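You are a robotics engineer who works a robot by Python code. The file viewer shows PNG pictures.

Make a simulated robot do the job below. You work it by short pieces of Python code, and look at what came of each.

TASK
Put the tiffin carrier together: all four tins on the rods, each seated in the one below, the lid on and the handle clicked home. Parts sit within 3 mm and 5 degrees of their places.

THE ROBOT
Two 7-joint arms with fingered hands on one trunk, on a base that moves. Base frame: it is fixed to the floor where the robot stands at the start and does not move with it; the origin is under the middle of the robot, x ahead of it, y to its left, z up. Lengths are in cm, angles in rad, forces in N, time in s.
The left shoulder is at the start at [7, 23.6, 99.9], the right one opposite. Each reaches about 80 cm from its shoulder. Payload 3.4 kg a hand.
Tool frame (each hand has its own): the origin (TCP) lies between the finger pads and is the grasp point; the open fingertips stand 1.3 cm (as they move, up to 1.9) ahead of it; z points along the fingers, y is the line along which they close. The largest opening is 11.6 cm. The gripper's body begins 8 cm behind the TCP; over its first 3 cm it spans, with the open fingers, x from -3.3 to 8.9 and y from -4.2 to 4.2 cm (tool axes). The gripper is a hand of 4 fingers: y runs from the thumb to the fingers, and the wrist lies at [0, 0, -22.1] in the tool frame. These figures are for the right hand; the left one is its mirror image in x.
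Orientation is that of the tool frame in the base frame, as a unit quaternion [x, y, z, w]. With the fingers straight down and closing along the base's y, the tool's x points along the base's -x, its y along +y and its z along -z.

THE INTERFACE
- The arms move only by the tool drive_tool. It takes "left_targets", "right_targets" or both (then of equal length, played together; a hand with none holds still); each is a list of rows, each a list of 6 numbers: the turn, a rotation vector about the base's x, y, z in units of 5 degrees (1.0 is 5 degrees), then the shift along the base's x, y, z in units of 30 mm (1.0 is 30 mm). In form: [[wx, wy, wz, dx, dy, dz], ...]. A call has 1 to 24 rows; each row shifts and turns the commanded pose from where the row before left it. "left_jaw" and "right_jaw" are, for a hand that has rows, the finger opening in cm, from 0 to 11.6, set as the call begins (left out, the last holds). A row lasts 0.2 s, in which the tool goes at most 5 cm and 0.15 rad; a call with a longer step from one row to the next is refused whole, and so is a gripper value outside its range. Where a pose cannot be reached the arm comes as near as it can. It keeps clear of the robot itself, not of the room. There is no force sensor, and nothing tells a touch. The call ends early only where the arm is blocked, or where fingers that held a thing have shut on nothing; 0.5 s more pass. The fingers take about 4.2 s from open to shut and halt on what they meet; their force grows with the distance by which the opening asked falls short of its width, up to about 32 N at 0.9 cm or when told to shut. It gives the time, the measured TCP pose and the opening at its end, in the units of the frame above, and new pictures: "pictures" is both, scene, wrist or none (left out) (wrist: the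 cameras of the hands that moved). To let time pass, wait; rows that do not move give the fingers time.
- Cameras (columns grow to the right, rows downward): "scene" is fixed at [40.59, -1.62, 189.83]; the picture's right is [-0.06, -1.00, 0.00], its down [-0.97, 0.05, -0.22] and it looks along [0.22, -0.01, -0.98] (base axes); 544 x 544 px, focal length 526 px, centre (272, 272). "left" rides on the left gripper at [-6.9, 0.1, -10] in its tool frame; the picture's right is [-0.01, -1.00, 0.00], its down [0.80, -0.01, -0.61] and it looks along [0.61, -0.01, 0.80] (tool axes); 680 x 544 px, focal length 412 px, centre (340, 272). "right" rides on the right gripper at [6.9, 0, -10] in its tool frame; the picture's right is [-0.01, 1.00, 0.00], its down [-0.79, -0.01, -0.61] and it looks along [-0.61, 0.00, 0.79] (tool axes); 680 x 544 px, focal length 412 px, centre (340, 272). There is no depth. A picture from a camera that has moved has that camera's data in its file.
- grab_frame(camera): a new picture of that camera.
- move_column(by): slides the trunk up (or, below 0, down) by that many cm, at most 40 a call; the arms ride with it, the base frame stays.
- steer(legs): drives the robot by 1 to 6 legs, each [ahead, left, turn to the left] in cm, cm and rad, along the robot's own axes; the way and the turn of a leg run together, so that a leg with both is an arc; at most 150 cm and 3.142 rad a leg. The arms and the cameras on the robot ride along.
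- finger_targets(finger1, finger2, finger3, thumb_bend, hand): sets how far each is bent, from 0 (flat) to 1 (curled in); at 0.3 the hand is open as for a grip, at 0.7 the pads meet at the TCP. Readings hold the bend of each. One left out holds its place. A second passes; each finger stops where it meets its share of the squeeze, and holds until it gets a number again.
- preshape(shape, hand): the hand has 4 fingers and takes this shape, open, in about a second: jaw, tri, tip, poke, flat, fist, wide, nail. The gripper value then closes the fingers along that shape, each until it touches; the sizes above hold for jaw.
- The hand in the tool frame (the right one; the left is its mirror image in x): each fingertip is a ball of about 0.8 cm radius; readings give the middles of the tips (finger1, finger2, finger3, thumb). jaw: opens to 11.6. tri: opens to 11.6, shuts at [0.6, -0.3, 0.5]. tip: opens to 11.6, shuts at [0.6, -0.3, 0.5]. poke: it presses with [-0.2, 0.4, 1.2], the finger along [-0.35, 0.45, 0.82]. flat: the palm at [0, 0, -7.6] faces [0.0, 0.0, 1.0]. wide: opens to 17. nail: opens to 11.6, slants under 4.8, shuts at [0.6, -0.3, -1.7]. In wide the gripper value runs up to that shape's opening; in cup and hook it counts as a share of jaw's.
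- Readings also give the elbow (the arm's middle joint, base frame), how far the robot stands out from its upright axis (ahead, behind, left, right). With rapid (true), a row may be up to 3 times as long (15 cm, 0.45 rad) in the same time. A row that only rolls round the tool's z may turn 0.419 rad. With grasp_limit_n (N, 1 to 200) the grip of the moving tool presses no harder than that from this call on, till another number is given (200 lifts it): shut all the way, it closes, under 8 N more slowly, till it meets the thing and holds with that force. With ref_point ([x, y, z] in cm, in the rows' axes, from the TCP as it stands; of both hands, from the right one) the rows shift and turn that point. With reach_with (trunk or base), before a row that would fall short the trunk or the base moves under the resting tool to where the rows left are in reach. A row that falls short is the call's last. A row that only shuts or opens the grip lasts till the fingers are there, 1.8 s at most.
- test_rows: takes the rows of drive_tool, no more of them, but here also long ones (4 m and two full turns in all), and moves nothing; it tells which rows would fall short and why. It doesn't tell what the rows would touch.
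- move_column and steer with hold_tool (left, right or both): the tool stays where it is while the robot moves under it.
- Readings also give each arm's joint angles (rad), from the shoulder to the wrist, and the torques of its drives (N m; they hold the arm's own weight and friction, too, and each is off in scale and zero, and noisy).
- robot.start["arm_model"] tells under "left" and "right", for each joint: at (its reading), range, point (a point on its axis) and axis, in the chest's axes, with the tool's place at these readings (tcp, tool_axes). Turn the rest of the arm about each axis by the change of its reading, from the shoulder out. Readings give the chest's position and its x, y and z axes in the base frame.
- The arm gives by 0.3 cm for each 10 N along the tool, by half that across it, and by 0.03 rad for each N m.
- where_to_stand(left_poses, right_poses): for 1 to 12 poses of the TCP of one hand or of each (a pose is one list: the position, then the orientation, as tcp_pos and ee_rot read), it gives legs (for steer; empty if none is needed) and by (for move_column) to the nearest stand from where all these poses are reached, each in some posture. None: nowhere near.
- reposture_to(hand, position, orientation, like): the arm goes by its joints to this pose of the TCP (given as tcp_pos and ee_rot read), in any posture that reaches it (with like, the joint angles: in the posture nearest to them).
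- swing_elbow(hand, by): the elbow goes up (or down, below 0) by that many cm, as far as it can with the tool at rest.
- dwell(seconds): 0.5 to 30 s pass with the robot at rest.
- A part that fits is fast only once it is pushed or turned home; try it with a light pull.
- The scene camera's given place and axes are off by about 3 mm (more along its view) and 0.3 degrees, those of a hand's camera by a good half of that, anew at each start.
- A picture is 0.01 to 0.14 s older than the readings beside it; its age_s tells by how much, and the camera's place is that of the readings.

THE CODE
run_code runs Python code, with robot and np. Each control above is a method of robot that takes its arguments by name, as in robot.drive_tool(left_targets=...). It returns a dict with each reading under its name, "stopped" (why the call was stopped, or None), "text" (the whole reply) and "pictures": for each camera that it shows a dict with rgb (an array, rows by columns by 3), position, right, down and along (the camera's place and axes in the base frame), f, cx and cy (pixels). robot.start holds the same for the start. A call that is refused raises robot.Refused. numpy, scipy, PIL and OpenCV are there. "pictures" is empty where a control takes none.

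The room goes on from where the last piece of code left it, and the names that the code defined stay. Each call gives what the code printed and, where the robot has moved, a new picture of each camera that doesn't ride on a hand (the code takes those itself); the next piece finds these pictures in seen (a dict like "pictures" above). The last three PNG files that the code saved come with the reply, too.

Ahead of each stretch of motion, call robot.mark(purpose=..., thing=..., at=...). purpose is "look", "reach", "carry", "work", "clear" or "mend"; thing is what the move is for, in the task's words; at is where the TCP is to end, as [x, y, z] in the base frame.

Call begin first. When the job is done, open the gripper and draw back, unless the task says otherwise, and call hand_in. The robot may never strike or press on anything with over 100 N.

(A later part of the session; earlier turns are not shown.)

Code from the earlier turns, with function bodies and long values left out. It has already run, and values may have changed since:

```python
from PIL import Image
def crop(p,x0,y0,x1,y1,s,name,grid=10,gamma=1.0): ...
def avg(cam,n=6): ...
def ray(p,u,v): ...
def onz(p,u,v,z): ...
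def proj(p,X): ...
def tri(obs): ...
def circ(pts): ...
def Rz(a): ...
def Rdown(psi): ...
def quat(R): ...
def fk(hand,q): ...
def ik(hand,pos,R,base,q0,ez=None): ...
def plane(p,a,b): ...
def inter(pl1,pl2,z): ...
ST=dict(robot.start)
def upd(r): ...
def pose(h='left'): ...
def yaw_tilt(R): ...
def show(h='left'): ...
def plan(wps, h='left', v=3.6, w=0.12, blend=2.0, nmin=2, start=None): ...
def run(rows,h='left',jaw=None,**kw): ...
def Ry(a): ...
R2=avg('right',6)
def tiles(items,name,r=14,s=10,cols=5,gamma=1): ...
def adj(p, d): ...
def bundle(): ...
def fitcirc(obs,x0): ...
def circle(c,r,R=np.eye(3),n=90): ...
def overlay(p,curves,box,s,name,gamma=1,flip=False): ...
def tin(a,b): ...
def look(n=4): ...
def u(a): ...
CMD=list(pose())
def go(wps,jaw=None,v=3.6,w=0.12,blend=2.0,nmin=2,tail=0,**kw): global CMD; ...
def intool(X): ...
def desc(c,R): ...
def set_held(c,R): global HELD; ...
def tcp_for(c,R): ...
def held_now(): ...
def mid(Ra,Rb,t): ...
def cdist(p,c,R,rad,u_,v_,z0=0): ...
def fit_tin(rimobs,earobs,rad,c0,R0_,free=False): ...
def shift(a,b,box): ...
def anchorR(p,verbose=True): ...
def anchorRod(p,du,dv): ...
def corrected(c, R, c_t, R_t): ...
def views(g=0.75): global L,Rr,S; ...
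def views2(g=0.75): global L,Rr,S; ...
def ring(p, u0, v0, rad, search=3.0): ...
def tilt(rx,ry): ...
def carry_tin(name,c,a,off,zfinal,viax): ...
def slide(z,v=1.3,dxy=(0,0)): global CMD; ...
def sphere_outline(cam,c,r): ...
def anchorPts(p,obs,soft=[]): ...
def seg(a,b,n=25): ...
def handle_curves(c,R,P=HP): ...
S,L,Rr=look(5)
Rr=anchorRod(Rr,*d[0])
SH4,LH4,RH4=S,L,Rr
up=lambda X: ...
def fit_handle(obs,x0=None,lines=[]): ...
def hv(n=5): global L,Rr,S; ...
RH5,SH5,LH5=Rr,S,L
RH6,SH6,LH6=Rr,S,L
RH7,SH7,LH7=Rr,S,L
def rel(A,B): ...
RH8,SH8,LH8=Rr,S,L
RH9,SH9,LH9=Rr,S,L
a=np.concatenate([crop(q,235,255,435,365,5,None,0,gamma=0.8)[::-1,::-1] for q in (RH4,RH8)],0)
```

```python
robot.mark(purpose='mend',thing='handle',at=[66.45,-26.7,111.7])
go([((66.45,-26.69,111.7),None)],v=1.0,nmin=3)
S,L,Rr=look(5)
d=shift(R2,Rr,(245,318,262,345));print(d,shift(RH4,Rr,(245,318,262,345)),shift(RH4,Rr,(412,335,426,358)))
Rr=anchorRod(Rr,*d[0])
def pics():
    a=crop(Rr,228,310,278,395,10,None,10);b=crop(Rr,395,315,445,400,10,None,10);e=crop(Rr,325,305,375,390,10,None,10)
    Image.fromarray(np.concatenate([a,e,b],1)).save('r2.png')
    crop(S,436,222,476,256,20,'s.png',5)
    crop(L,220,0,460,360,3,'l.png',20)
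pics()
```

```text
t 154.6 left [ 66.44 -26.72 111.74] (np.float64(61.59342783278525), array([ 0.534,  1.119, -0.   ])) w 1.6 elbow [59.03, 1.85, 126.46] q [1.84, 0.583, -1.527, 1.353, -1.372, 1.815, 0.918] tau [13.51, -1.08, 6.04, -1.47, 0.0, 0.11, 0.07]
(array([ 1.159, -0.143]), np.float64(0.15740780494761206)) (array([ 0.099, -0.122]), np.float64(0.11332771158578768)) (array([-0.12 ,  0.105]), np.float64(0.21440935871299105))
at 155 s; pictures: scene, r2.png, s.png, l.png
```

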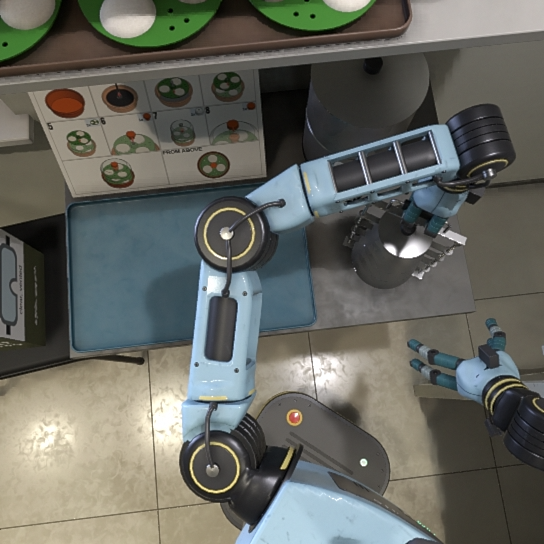

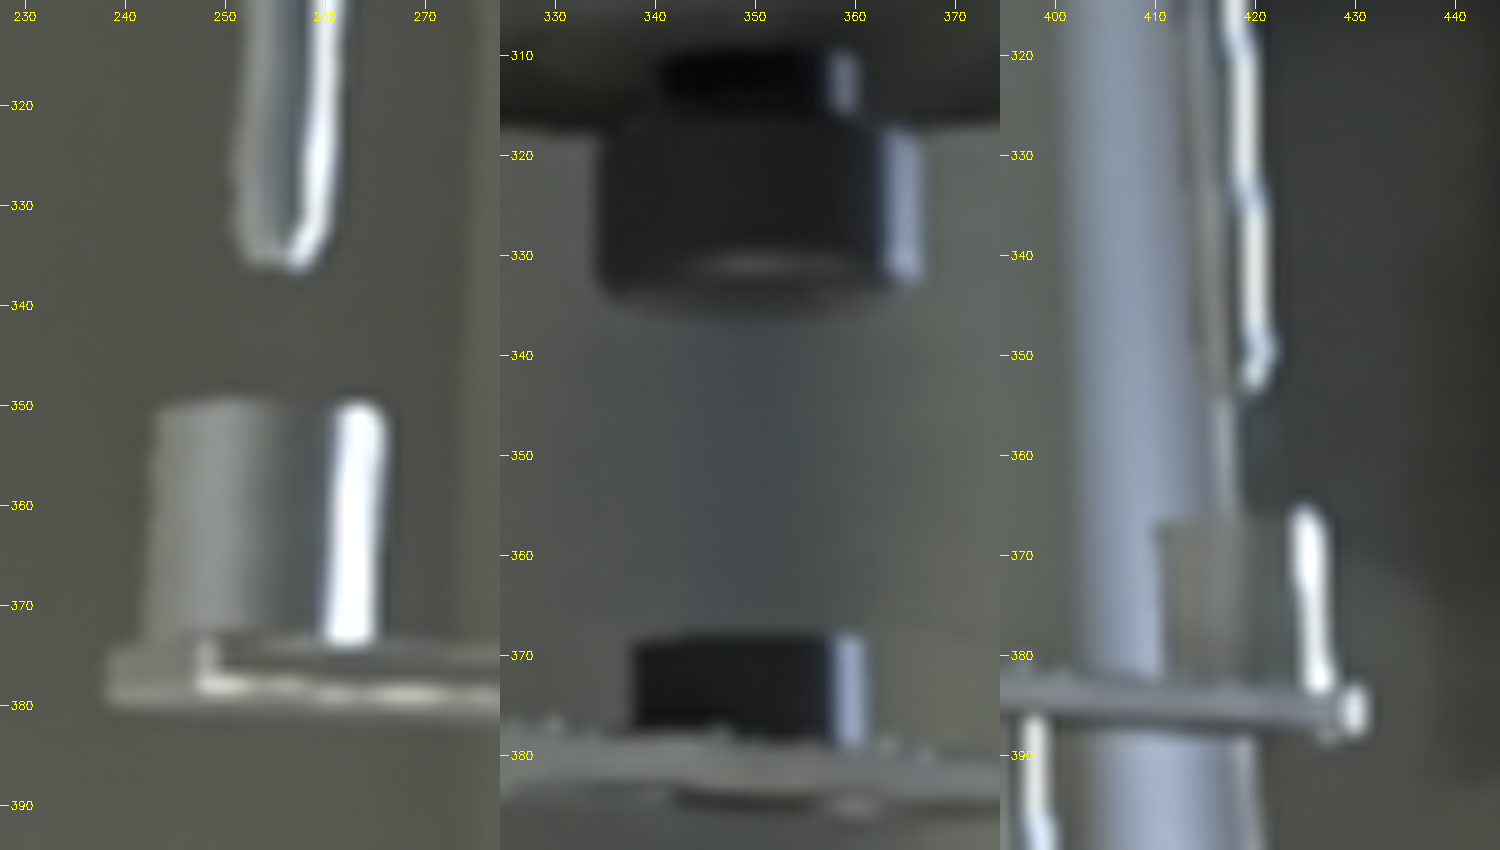

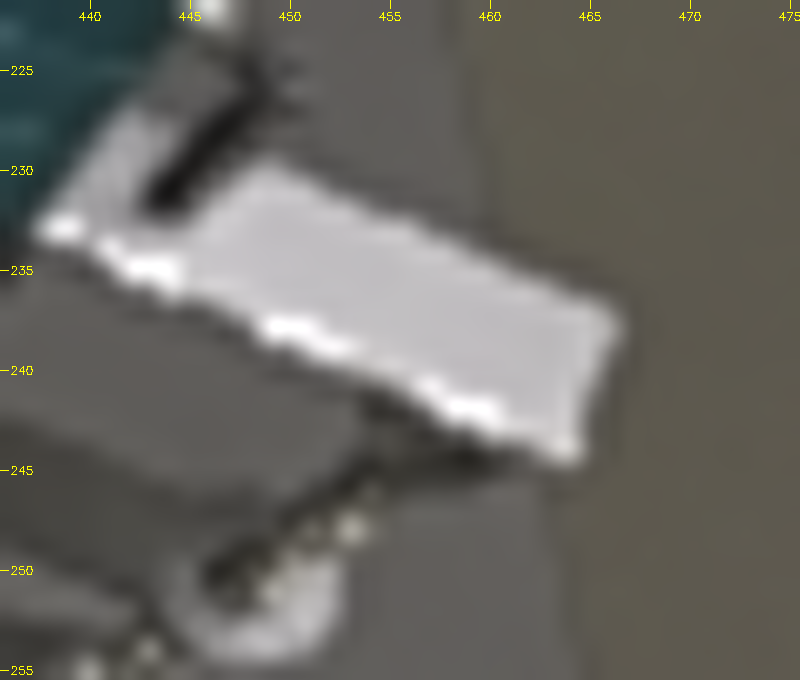

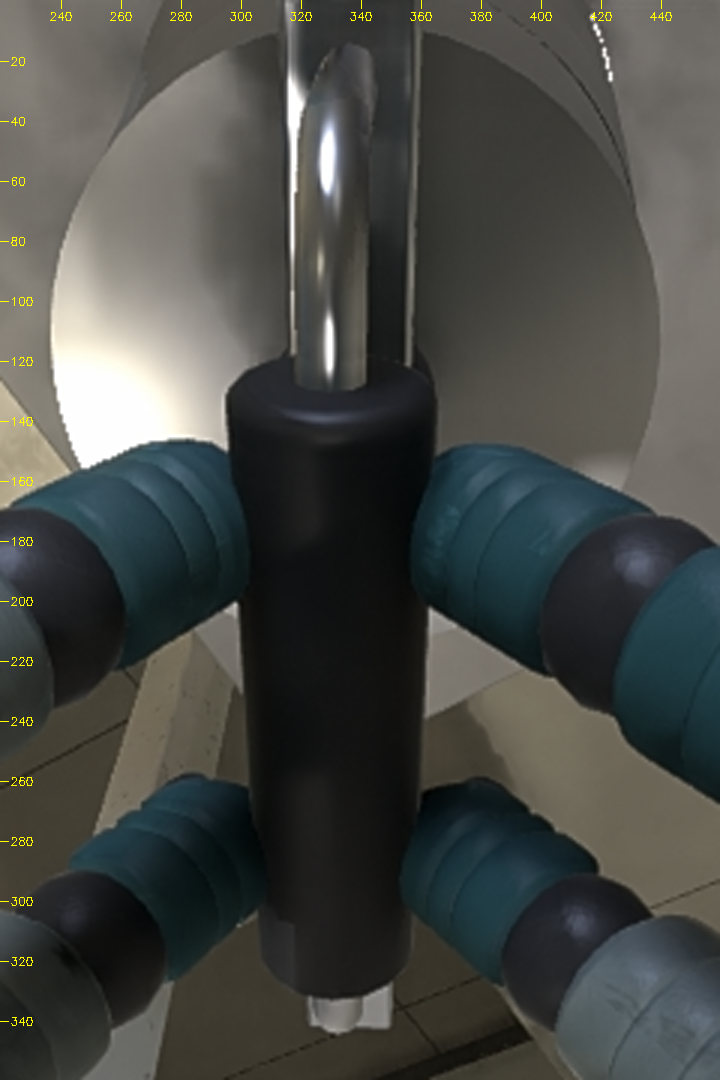

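```python
RH10=Rr
robot.mark(purpose='work',thing='handle',at=[66.4,-26.7,109.1])
go([((66.40,-26.67,109.1),None)],v=0.7,nmin=5)
def depth(q,ref=None):
    ref=ref or RH8
    n=shift(ref,q,(238,308,272,348))[0];f=shift(ref,q,(420,333,433,362))[0]
    e=shift(ref,q,(244,266,300,288))[0];k=shift(ref,q,(332,312,369,329))[0];l=shift(ref,q,(395,285,428,315))[0]
    print('near',n,'far',f,'ear',e,'knob',k,'lid',l,'-> above ref (cm): near %.3f far %.3f'%((n[1]-e[1])/15.2,(f[1]-l[1])/11.5))
S,L,Rr=look(5);depth(Rr);depth(RH7);RH11=Rr;pics()
```

```text
t 156.1 left [ 66.44 -26.68 109.38] (np.float64(61.59342783278527), array([ 0.377,  1.158, -0.   ])) w 1.59 elbow [59.24, 2.49, 125.7] q [1.799, 0.607, -1.539, 1.398, -1.393, 1.77, 0.932] tau [11.46, -0.94, 4.71, -0.88, -0.07, 0.03, 0.03]
near [1.164 2.028] far [1.332 2.008] ear [ 0.979 -0.068] knob [0.756 0.222] lid [0.817 0.148] -> above ref (cm): near 0.138 far 0.162
near [0.033 0.051] far [0.371 0.2  ] ear [ 0.01  -0.053] knob [0.325 0.113] lid [ 0.291 -0.094] -> above ref (cm): near 0.007 far 0.026
at 156 s; pictures: scene, r2.png, s.png, l.png
```

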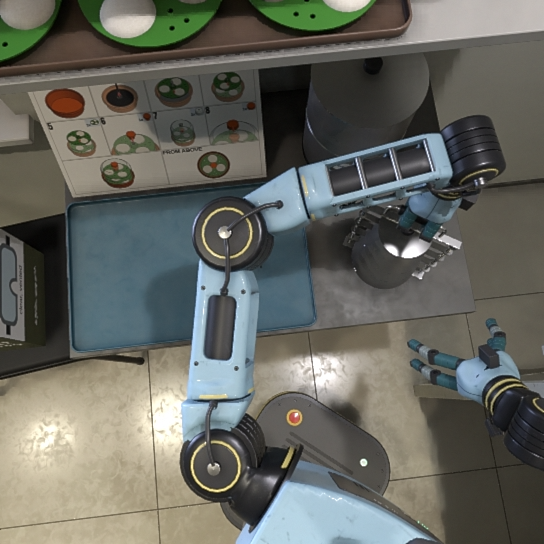

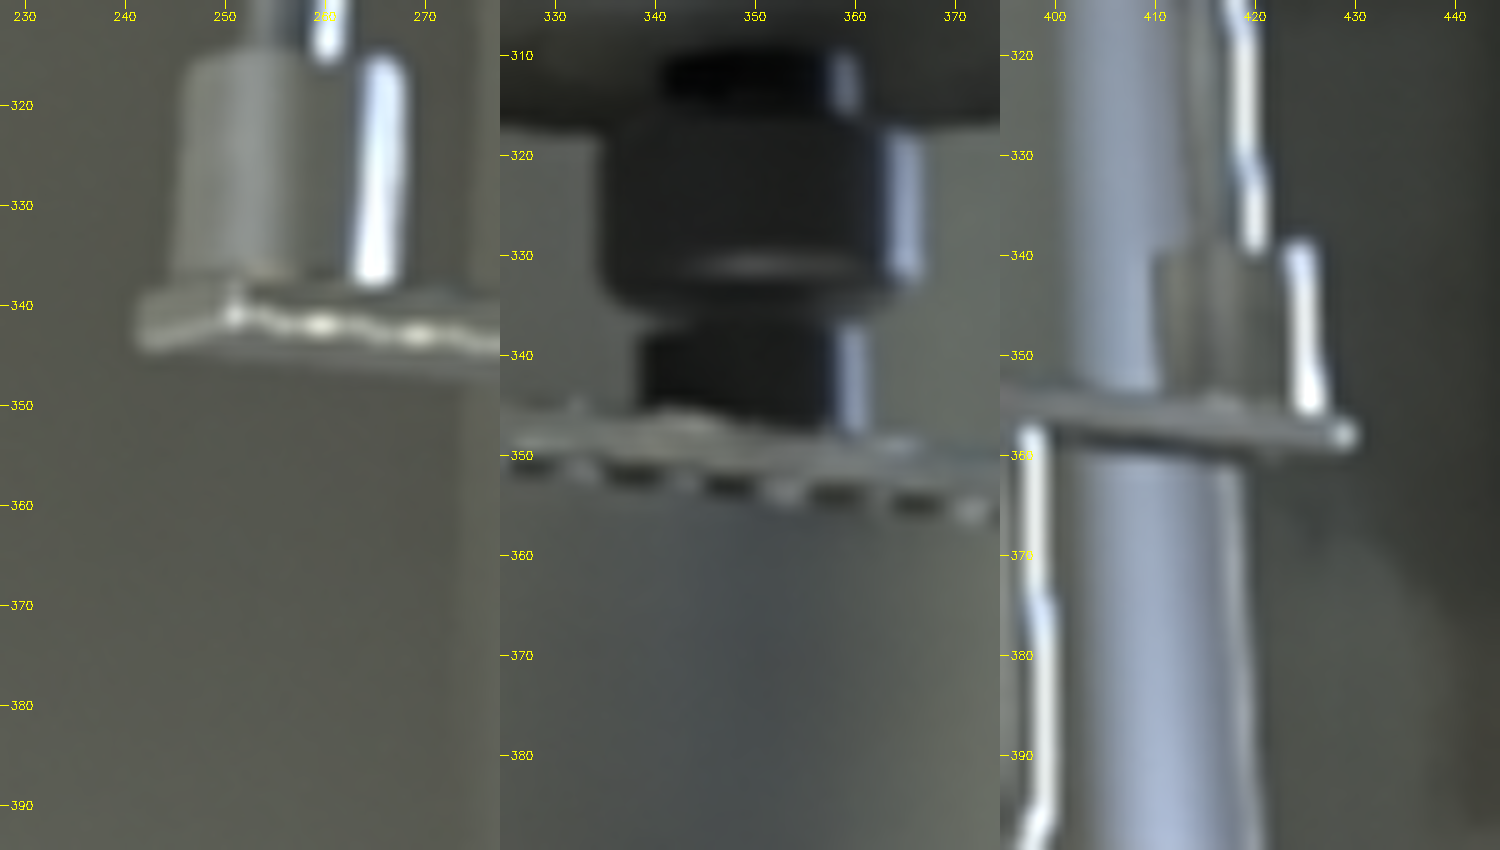

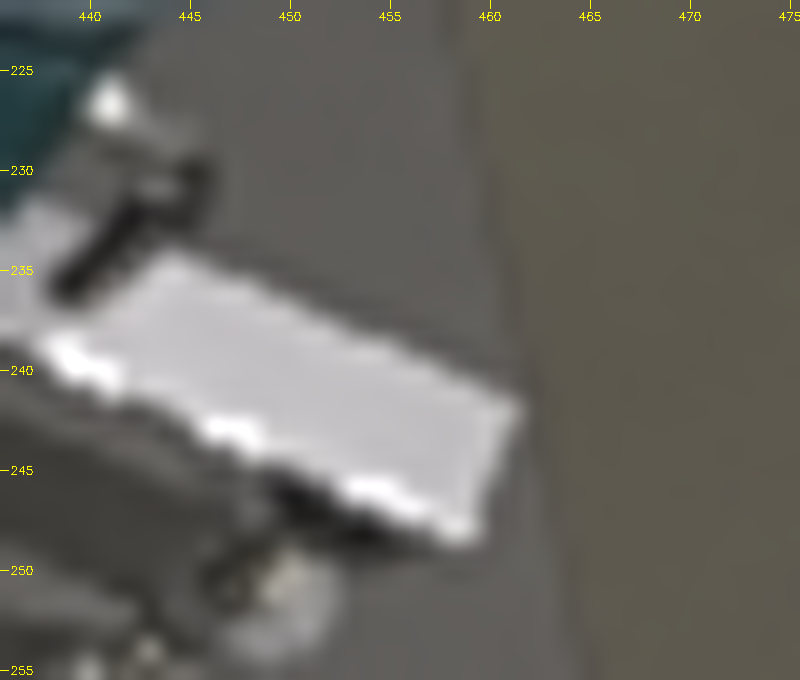

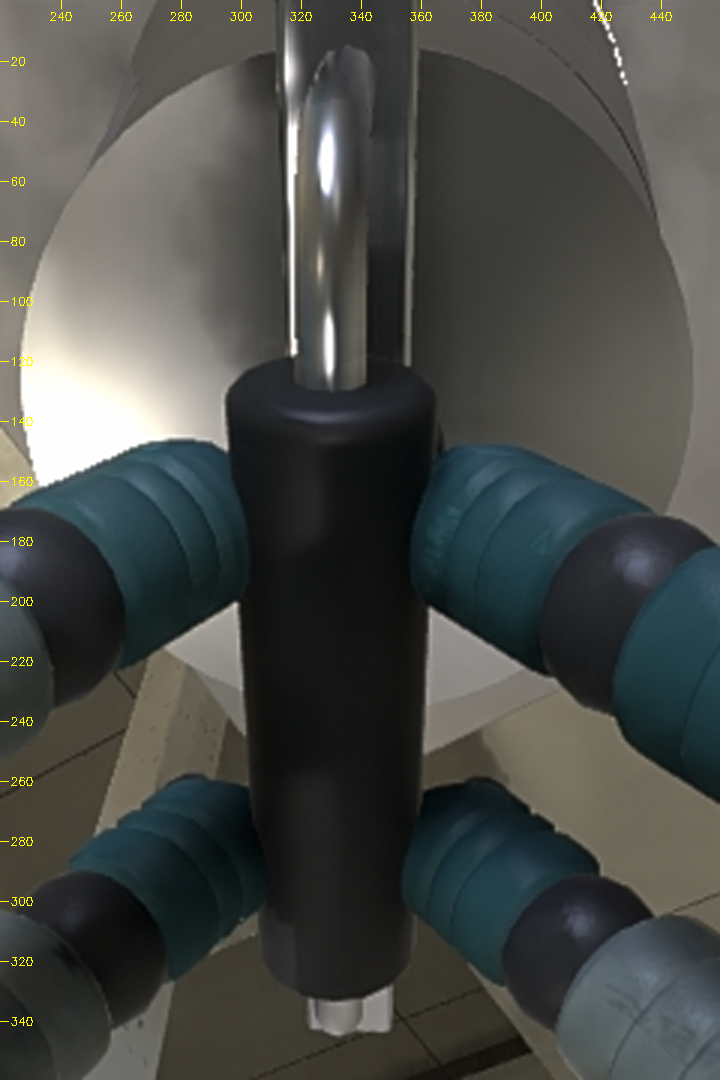

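```python
go([((66.40,-26.67,107.9),None)],v=0.4,nmin=4)
print(ST['left_fingertips'])
S,L,Rr=look(5);depth(Rr);RH12,SH12,LH12=Rr,S,L;pics()
```

```text
t 157.4 left [ 66.3  -26.54 109.15] (np.float64(61.59342783278527), array([ 0.22 ,  1.198, -0.   ])) w 1.64 elbow [59.26, 2.37, 125.32] q [1.791, 0.604, -1.541, 1.391, -1.4, 1.761, 0.925] tau [1.25, -3.06, -1.23, 1.41, 0.88, -0.19, 0.08]
[[-1.89, 1.54, 0.35], [1.88, 1.47, 0.4], [1.92, -1.25, 0.37], [-1.91, -1.22, 0.28]]
near [-0.425 -0.193] far [-0.623  0.065] ear [-0.131 -0.228] knob [-0.75   0.032] lid [-0.687 -0.079] -> above ref (cm): near 0.002 far 0.013
at 157 s; pictures: scene, r2.png, s.png, l.png
```

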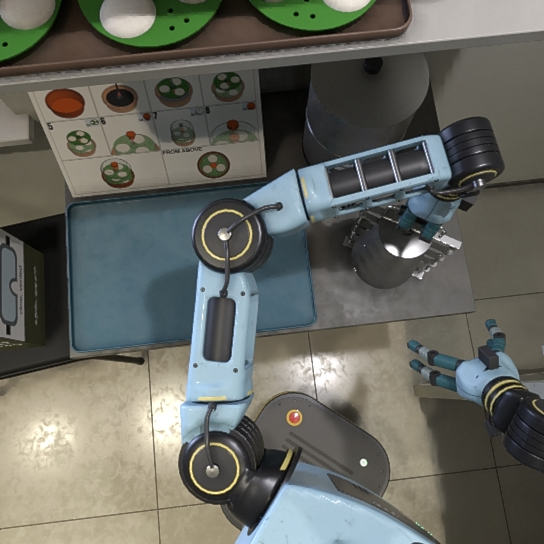

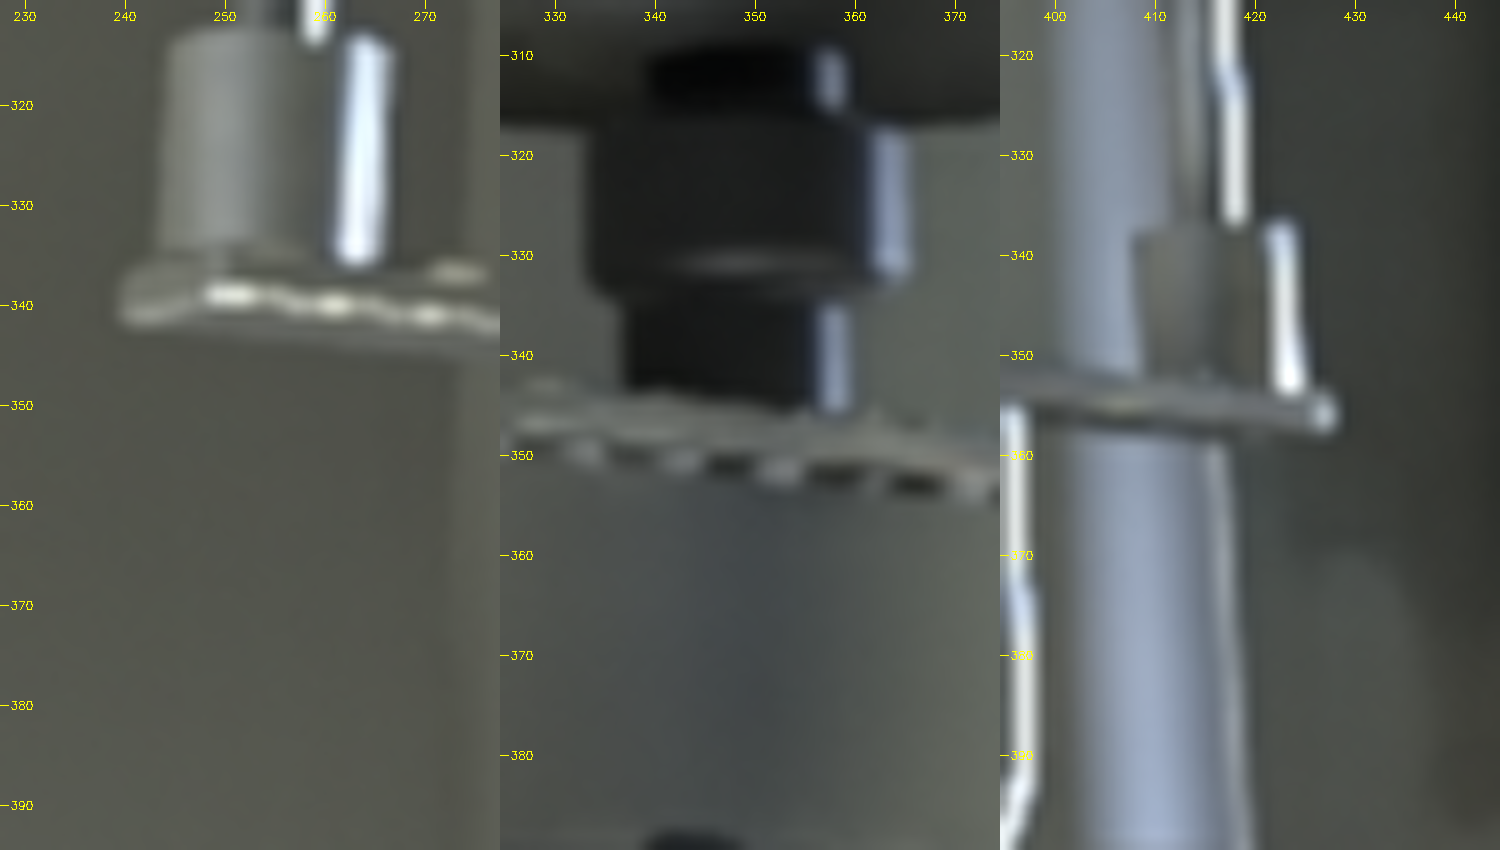

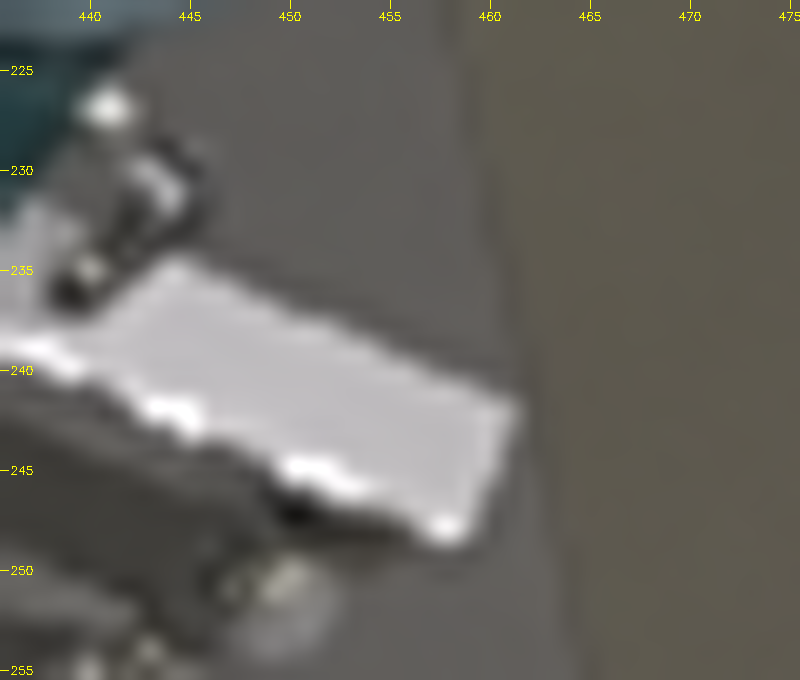

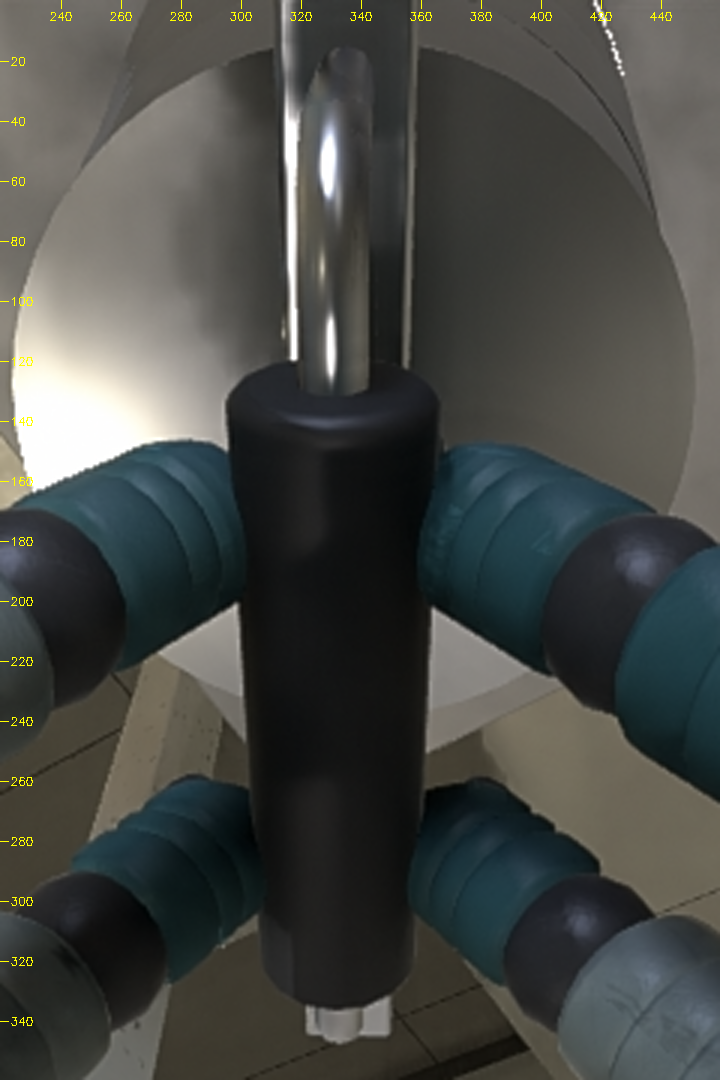

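```python
robot.mark(purpose='work',thing='handle',at=[66.4,-26.7,109.2])
st=[0.35,0.42,0.28,0.15,0.07]
run([[0,0,0,0,0,s_/3] for s_ in st]);CMD[0]=CMD[0]+[0,0,sum(st)];print(CMD[0])
S,L,Rr=look(5);depth(Rr);RH13,SH13,LH13=Rr,S,L;pics()
print('grip in hand',shift(LH12,L,(290,112,370,145))[0],shift(LH9,L,(290,112,370,145))[0])
```

```text
t 158.9 left [ 66.5  -26.66 109.18] (np.float64(61.43638132502166), array([ 0.517,  1.373, -0.   ])) w 1.62 elbow [59.53, 2.61, 125.55] q [1.798, 0.607, -1.538, 1.401, -1.395, 1.772, 0.934] tau [14.01, -0.3, 6.31, -0.52, 0.18, 0.11, 0.12]
[ 66.4  -26.67 109.17]
near [1.117 0.406] far [1.27  0.267] ear [1.002 0.025] knob [1.036 0.349] lid [1.149 0.014] -> above ref (cm): near 0.025 far 0.022
grip in hand [-0.062 -1.564] [0.355 0.011]
at 159 s; pictures: scene, r2.png, s.png, l.png
```

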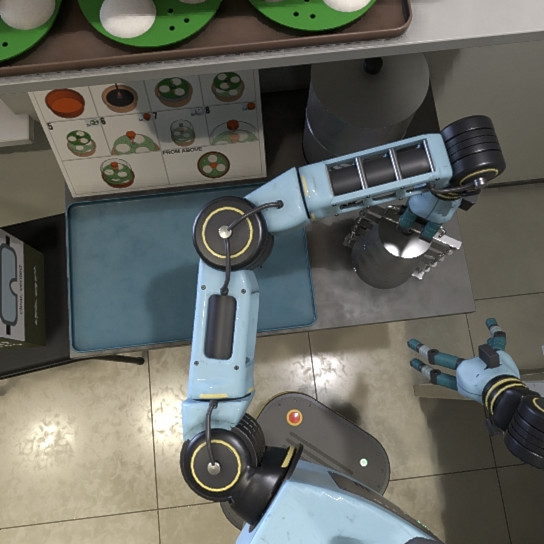

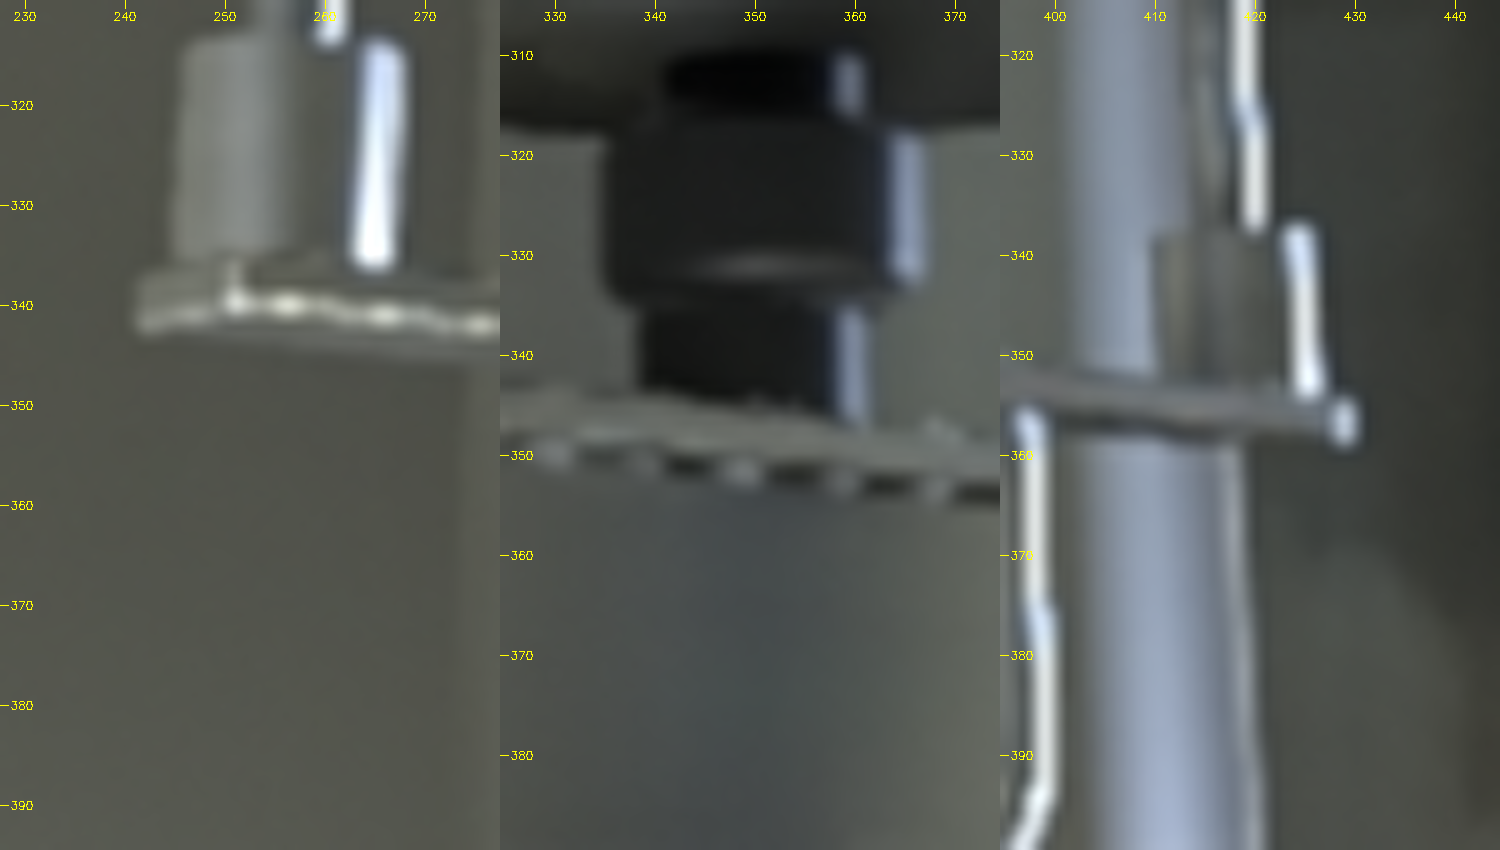

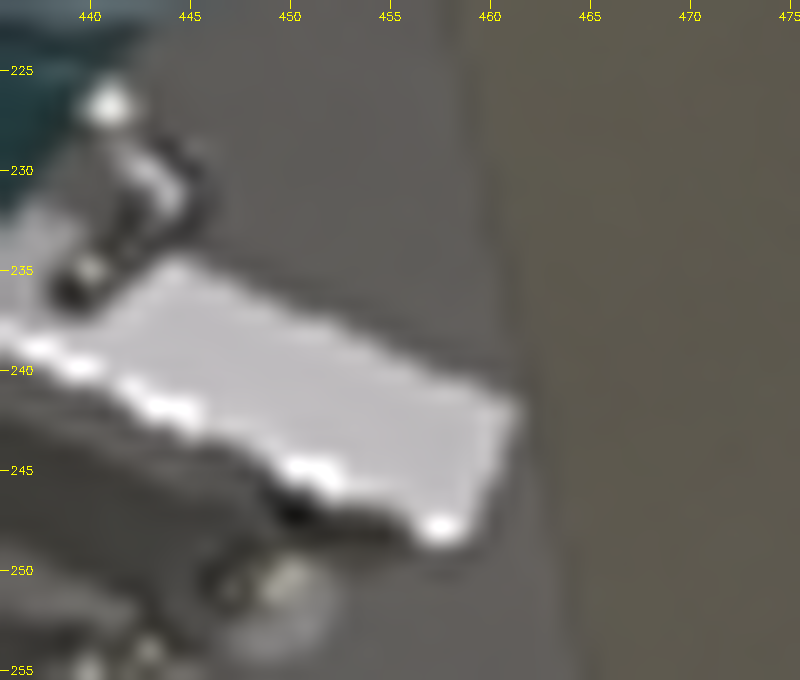

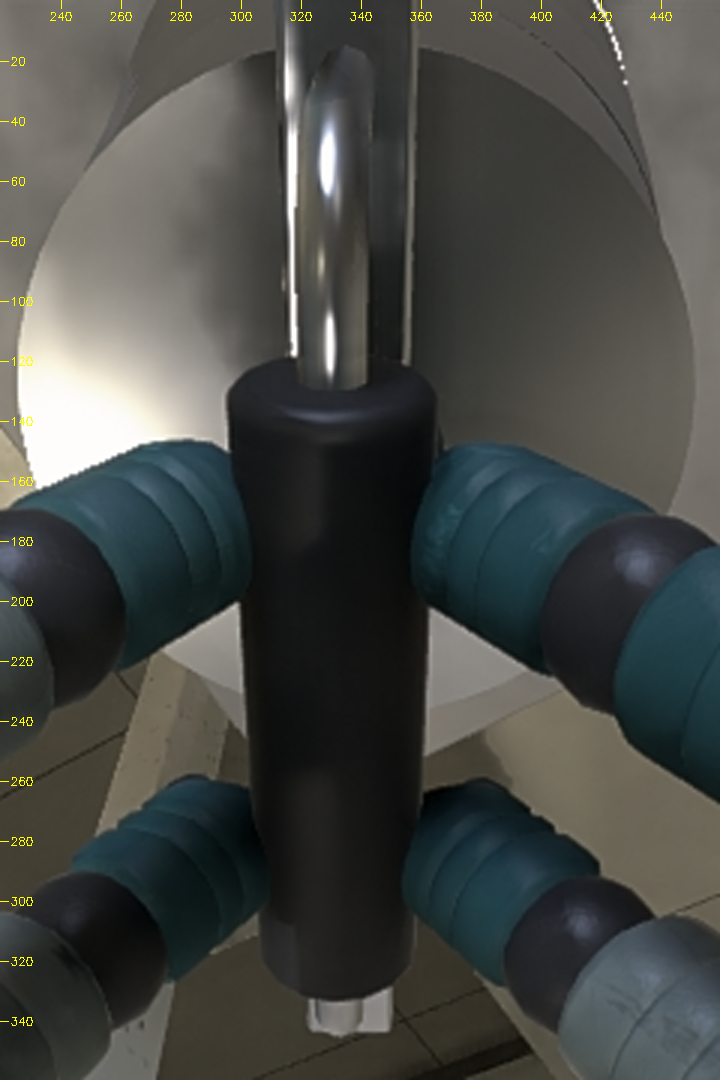

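```python
st=[0.07,0.06]
run([[0,0,0,0,0,s_/3] for s_ in st]);CMD[0]=CMD[0]+[0,0,sum(st)];print(CMD[0])
S,L,Rr=look(5);depth(Rr);depth(Rr,RH13);RH14,SH14,LH14=Rr,S,L;pics()
print('grip in hand',shift(LH13,L,(290,112,370,145))[0])
print([ (k,shift(RH13,Rr,b)[0].round(2)) for k,b in dict(plate=(252,48,296,78),card=(448,330,520,400),tray=(436,190,480,225)).items()])
print([ (k,shift(SH13,S,b)[0].round(2)) for k,b in dict(plate=(408,268,426,282),ears=(422,255,446,273),bar=(448,234,465,251)).items()])
```

```text
t 159.4 left [ 66.51 -26.67 109.18] (np.float64(61.59342783278525), array([ 0.417,  1.315, -0.   ])) w 1.62 elbow [59.41, 2.28, 125.7] q [1.796, 0.607, -1.538, 1.398, -1.395, 1.772, 0.934] tau [13.89, -0.34, 6.93, -1.34, -0.24, -0.05, 0.04]
[ 66.4  -26.67 109.3 ]
near [0.97  0.085] far [1.049 0.112] ear [ 0.985 -0.365] knob [0.872 0.1  ] lid [ 0.984 -0.012] -> above ref (cm): near 0.030 far 0.011
near [-0.131 -0.28 ] far [-0.191 -0.13 ] ear [-0.024 -0.389] knob [-0.164 -0.24 ] lid [-0.181 -0.074] -> above ref (cm): near 0.007 far -0.005
grip in hand [0.061 0.025]
[('plate', array([-0.01, -0.14])), ('card', array([-0.13, -0.11])), ('tray', array([-0.09, -0.14]))]
[('plate', array([-0.  , -0.01])), ('ears', array([-0.03,  0.03])), ('bar', array([-0.01, -0.01]))]
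at 159 s; pictures: scene, r2.png, s.png, l.png
```

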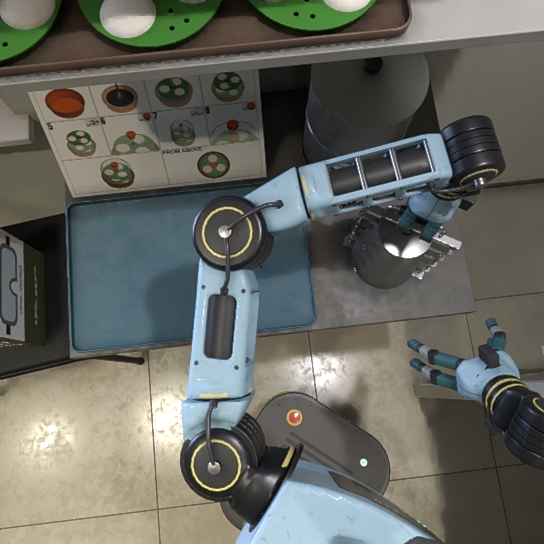

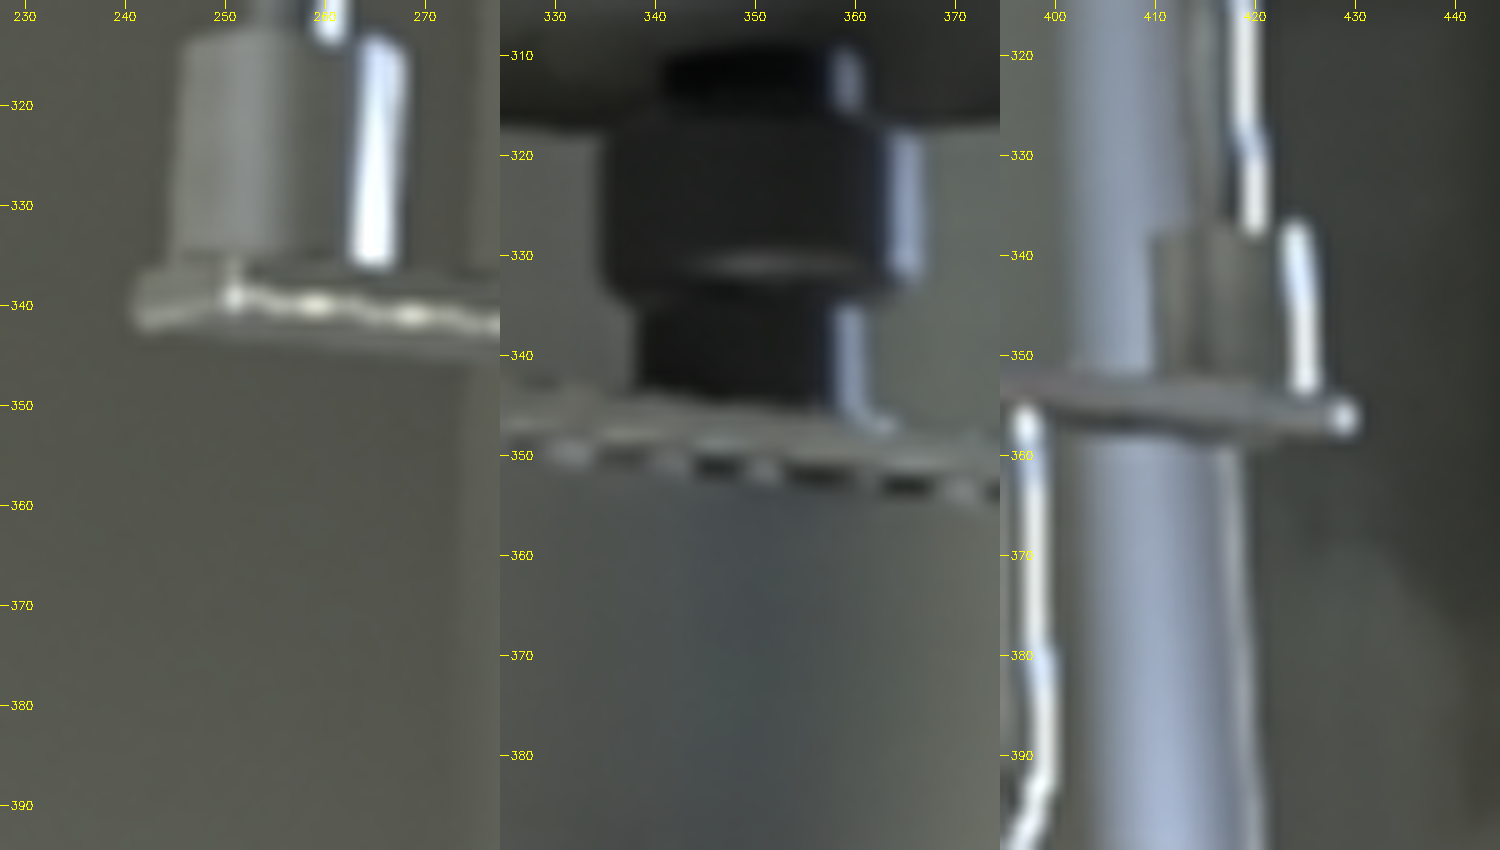

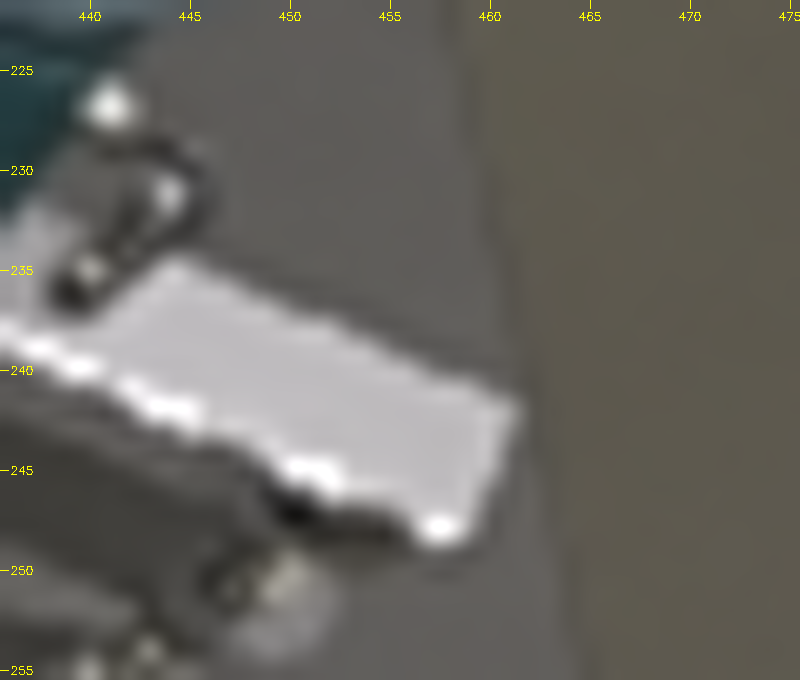

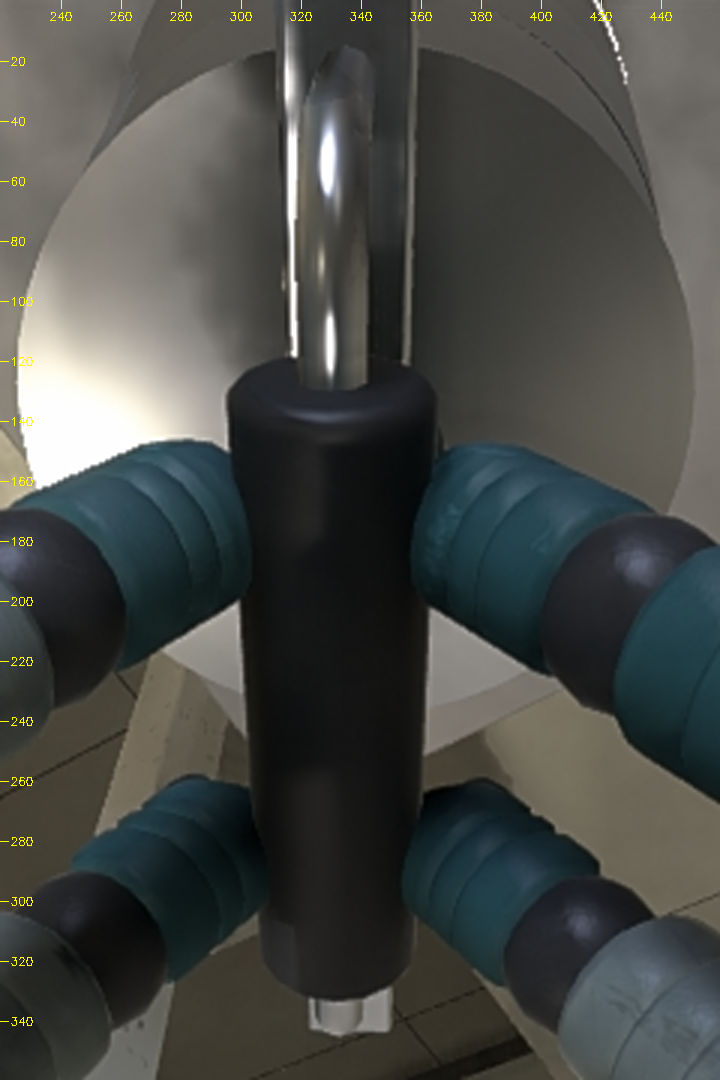

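```python
for nm,s_ in dict(h7=SH7,h8=SH8,h12=SH12,h13=SH13).items():
    print(nm,shift(SH14,s_,(448,234,465,251))[0].round(2),shift(SH14,s_,(362,200,385,214))[0].round(2))
robot.mark(purpose='clear',thing='handle',at=[58,-6,115])
run([[0]*6],jaw=4.5)
print(ST['left_fingertips'])
S,L,Rr=look(5);depth(Rr);depth(Rr,RH14);RH15,SH15,LH15=Rr,S,L;pics()
print('grip in hand',shift(LH14,L,(290,112,370,140))[0],shift(LH14,L,(318,326,355,350))[0])
print([ (k,shift(SH14,S,b)[0].round(2)) for k,b in dict(plate=(408,268,426,282),ears=(422,255,446,273),bar=(448,234,465,251)).items()])
wps=[((66.3,-26.5,113.5),None),((63,-19,115),Rdown(52)),((58,-6,115),Rdown(35))]
rows=plan(wps,start=CMD,v=3.4,blend=1.0);print(len(rows),np.cumsum(np.array(rows)[:,3:]*3,0)[:5])
print(robot.test_rows(left_targets=rows)['text'])
```

```text
h7 [-0.01 -0.03] [0.17 0.69]
h8 [ 0.03 -0.07] [0.58 1.19]
h12 [0.06 0.02] [0.54 1.31]
h13 [0.01 0.01] [0.07 0.04]
t 160.6 left [ 66.46 -26.62 109.34] (np.float64(61.59342783278525), array([ 0.475,  1.217, -0.   ])) w 4.44 elbow [59.4, 2.47, 125.56] q [1.798, 0.602, -1.538, 1.393, -1.396, 1.773, 0.93] tau [11.77, -0.17, 5.27, -0.72, 0.08, 0.11, 0.13]
[[-1.87, 3.06, 0.45], [1.81, 3.01, 0.46], [1.84, -3.02, 0.51], [-1.8, -2.99, 0.38]]
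near [0.524 0.291] far [0.593 0.334] ear [0.739 0.013] knob [0.419 0.384] lid [0.478 0.124] -> above ref (cm): near 0.018 far 0.018
near [-0.465  0.161] far [-0.498  0.086] ear [-0.205  0.389] knob [-0.453  0.281] lid [-0.448  0.219] -> above ref (cm): near -0.015 far -0.012
grip in hand [-1.187 -2.946] [-0.891 -3.463]
[('plate', array([0.  , 0.01])), ('ears', array([-0.  ,  0.01])), ('bar', array([-0., -0.]))]
10 [[-0.03   0.051  1.258]
 [-0.173  0.344  3.594]
 [-1.18   2.625  4.69 ]
 [-2.428  5.461  5.258]
 [-3.645  8.325  5.674]]
every row is in reach
left fingertips at the last pose, as now bent (base frame): [[57.8, -2.4, 114.7], [54.7, -4.6, 114.6], [58.2, -9.5, 114.6], [61.3, -7.4, 114.7]]
at 161 s; pictures: scene, r2.png, s.png, l.png
```

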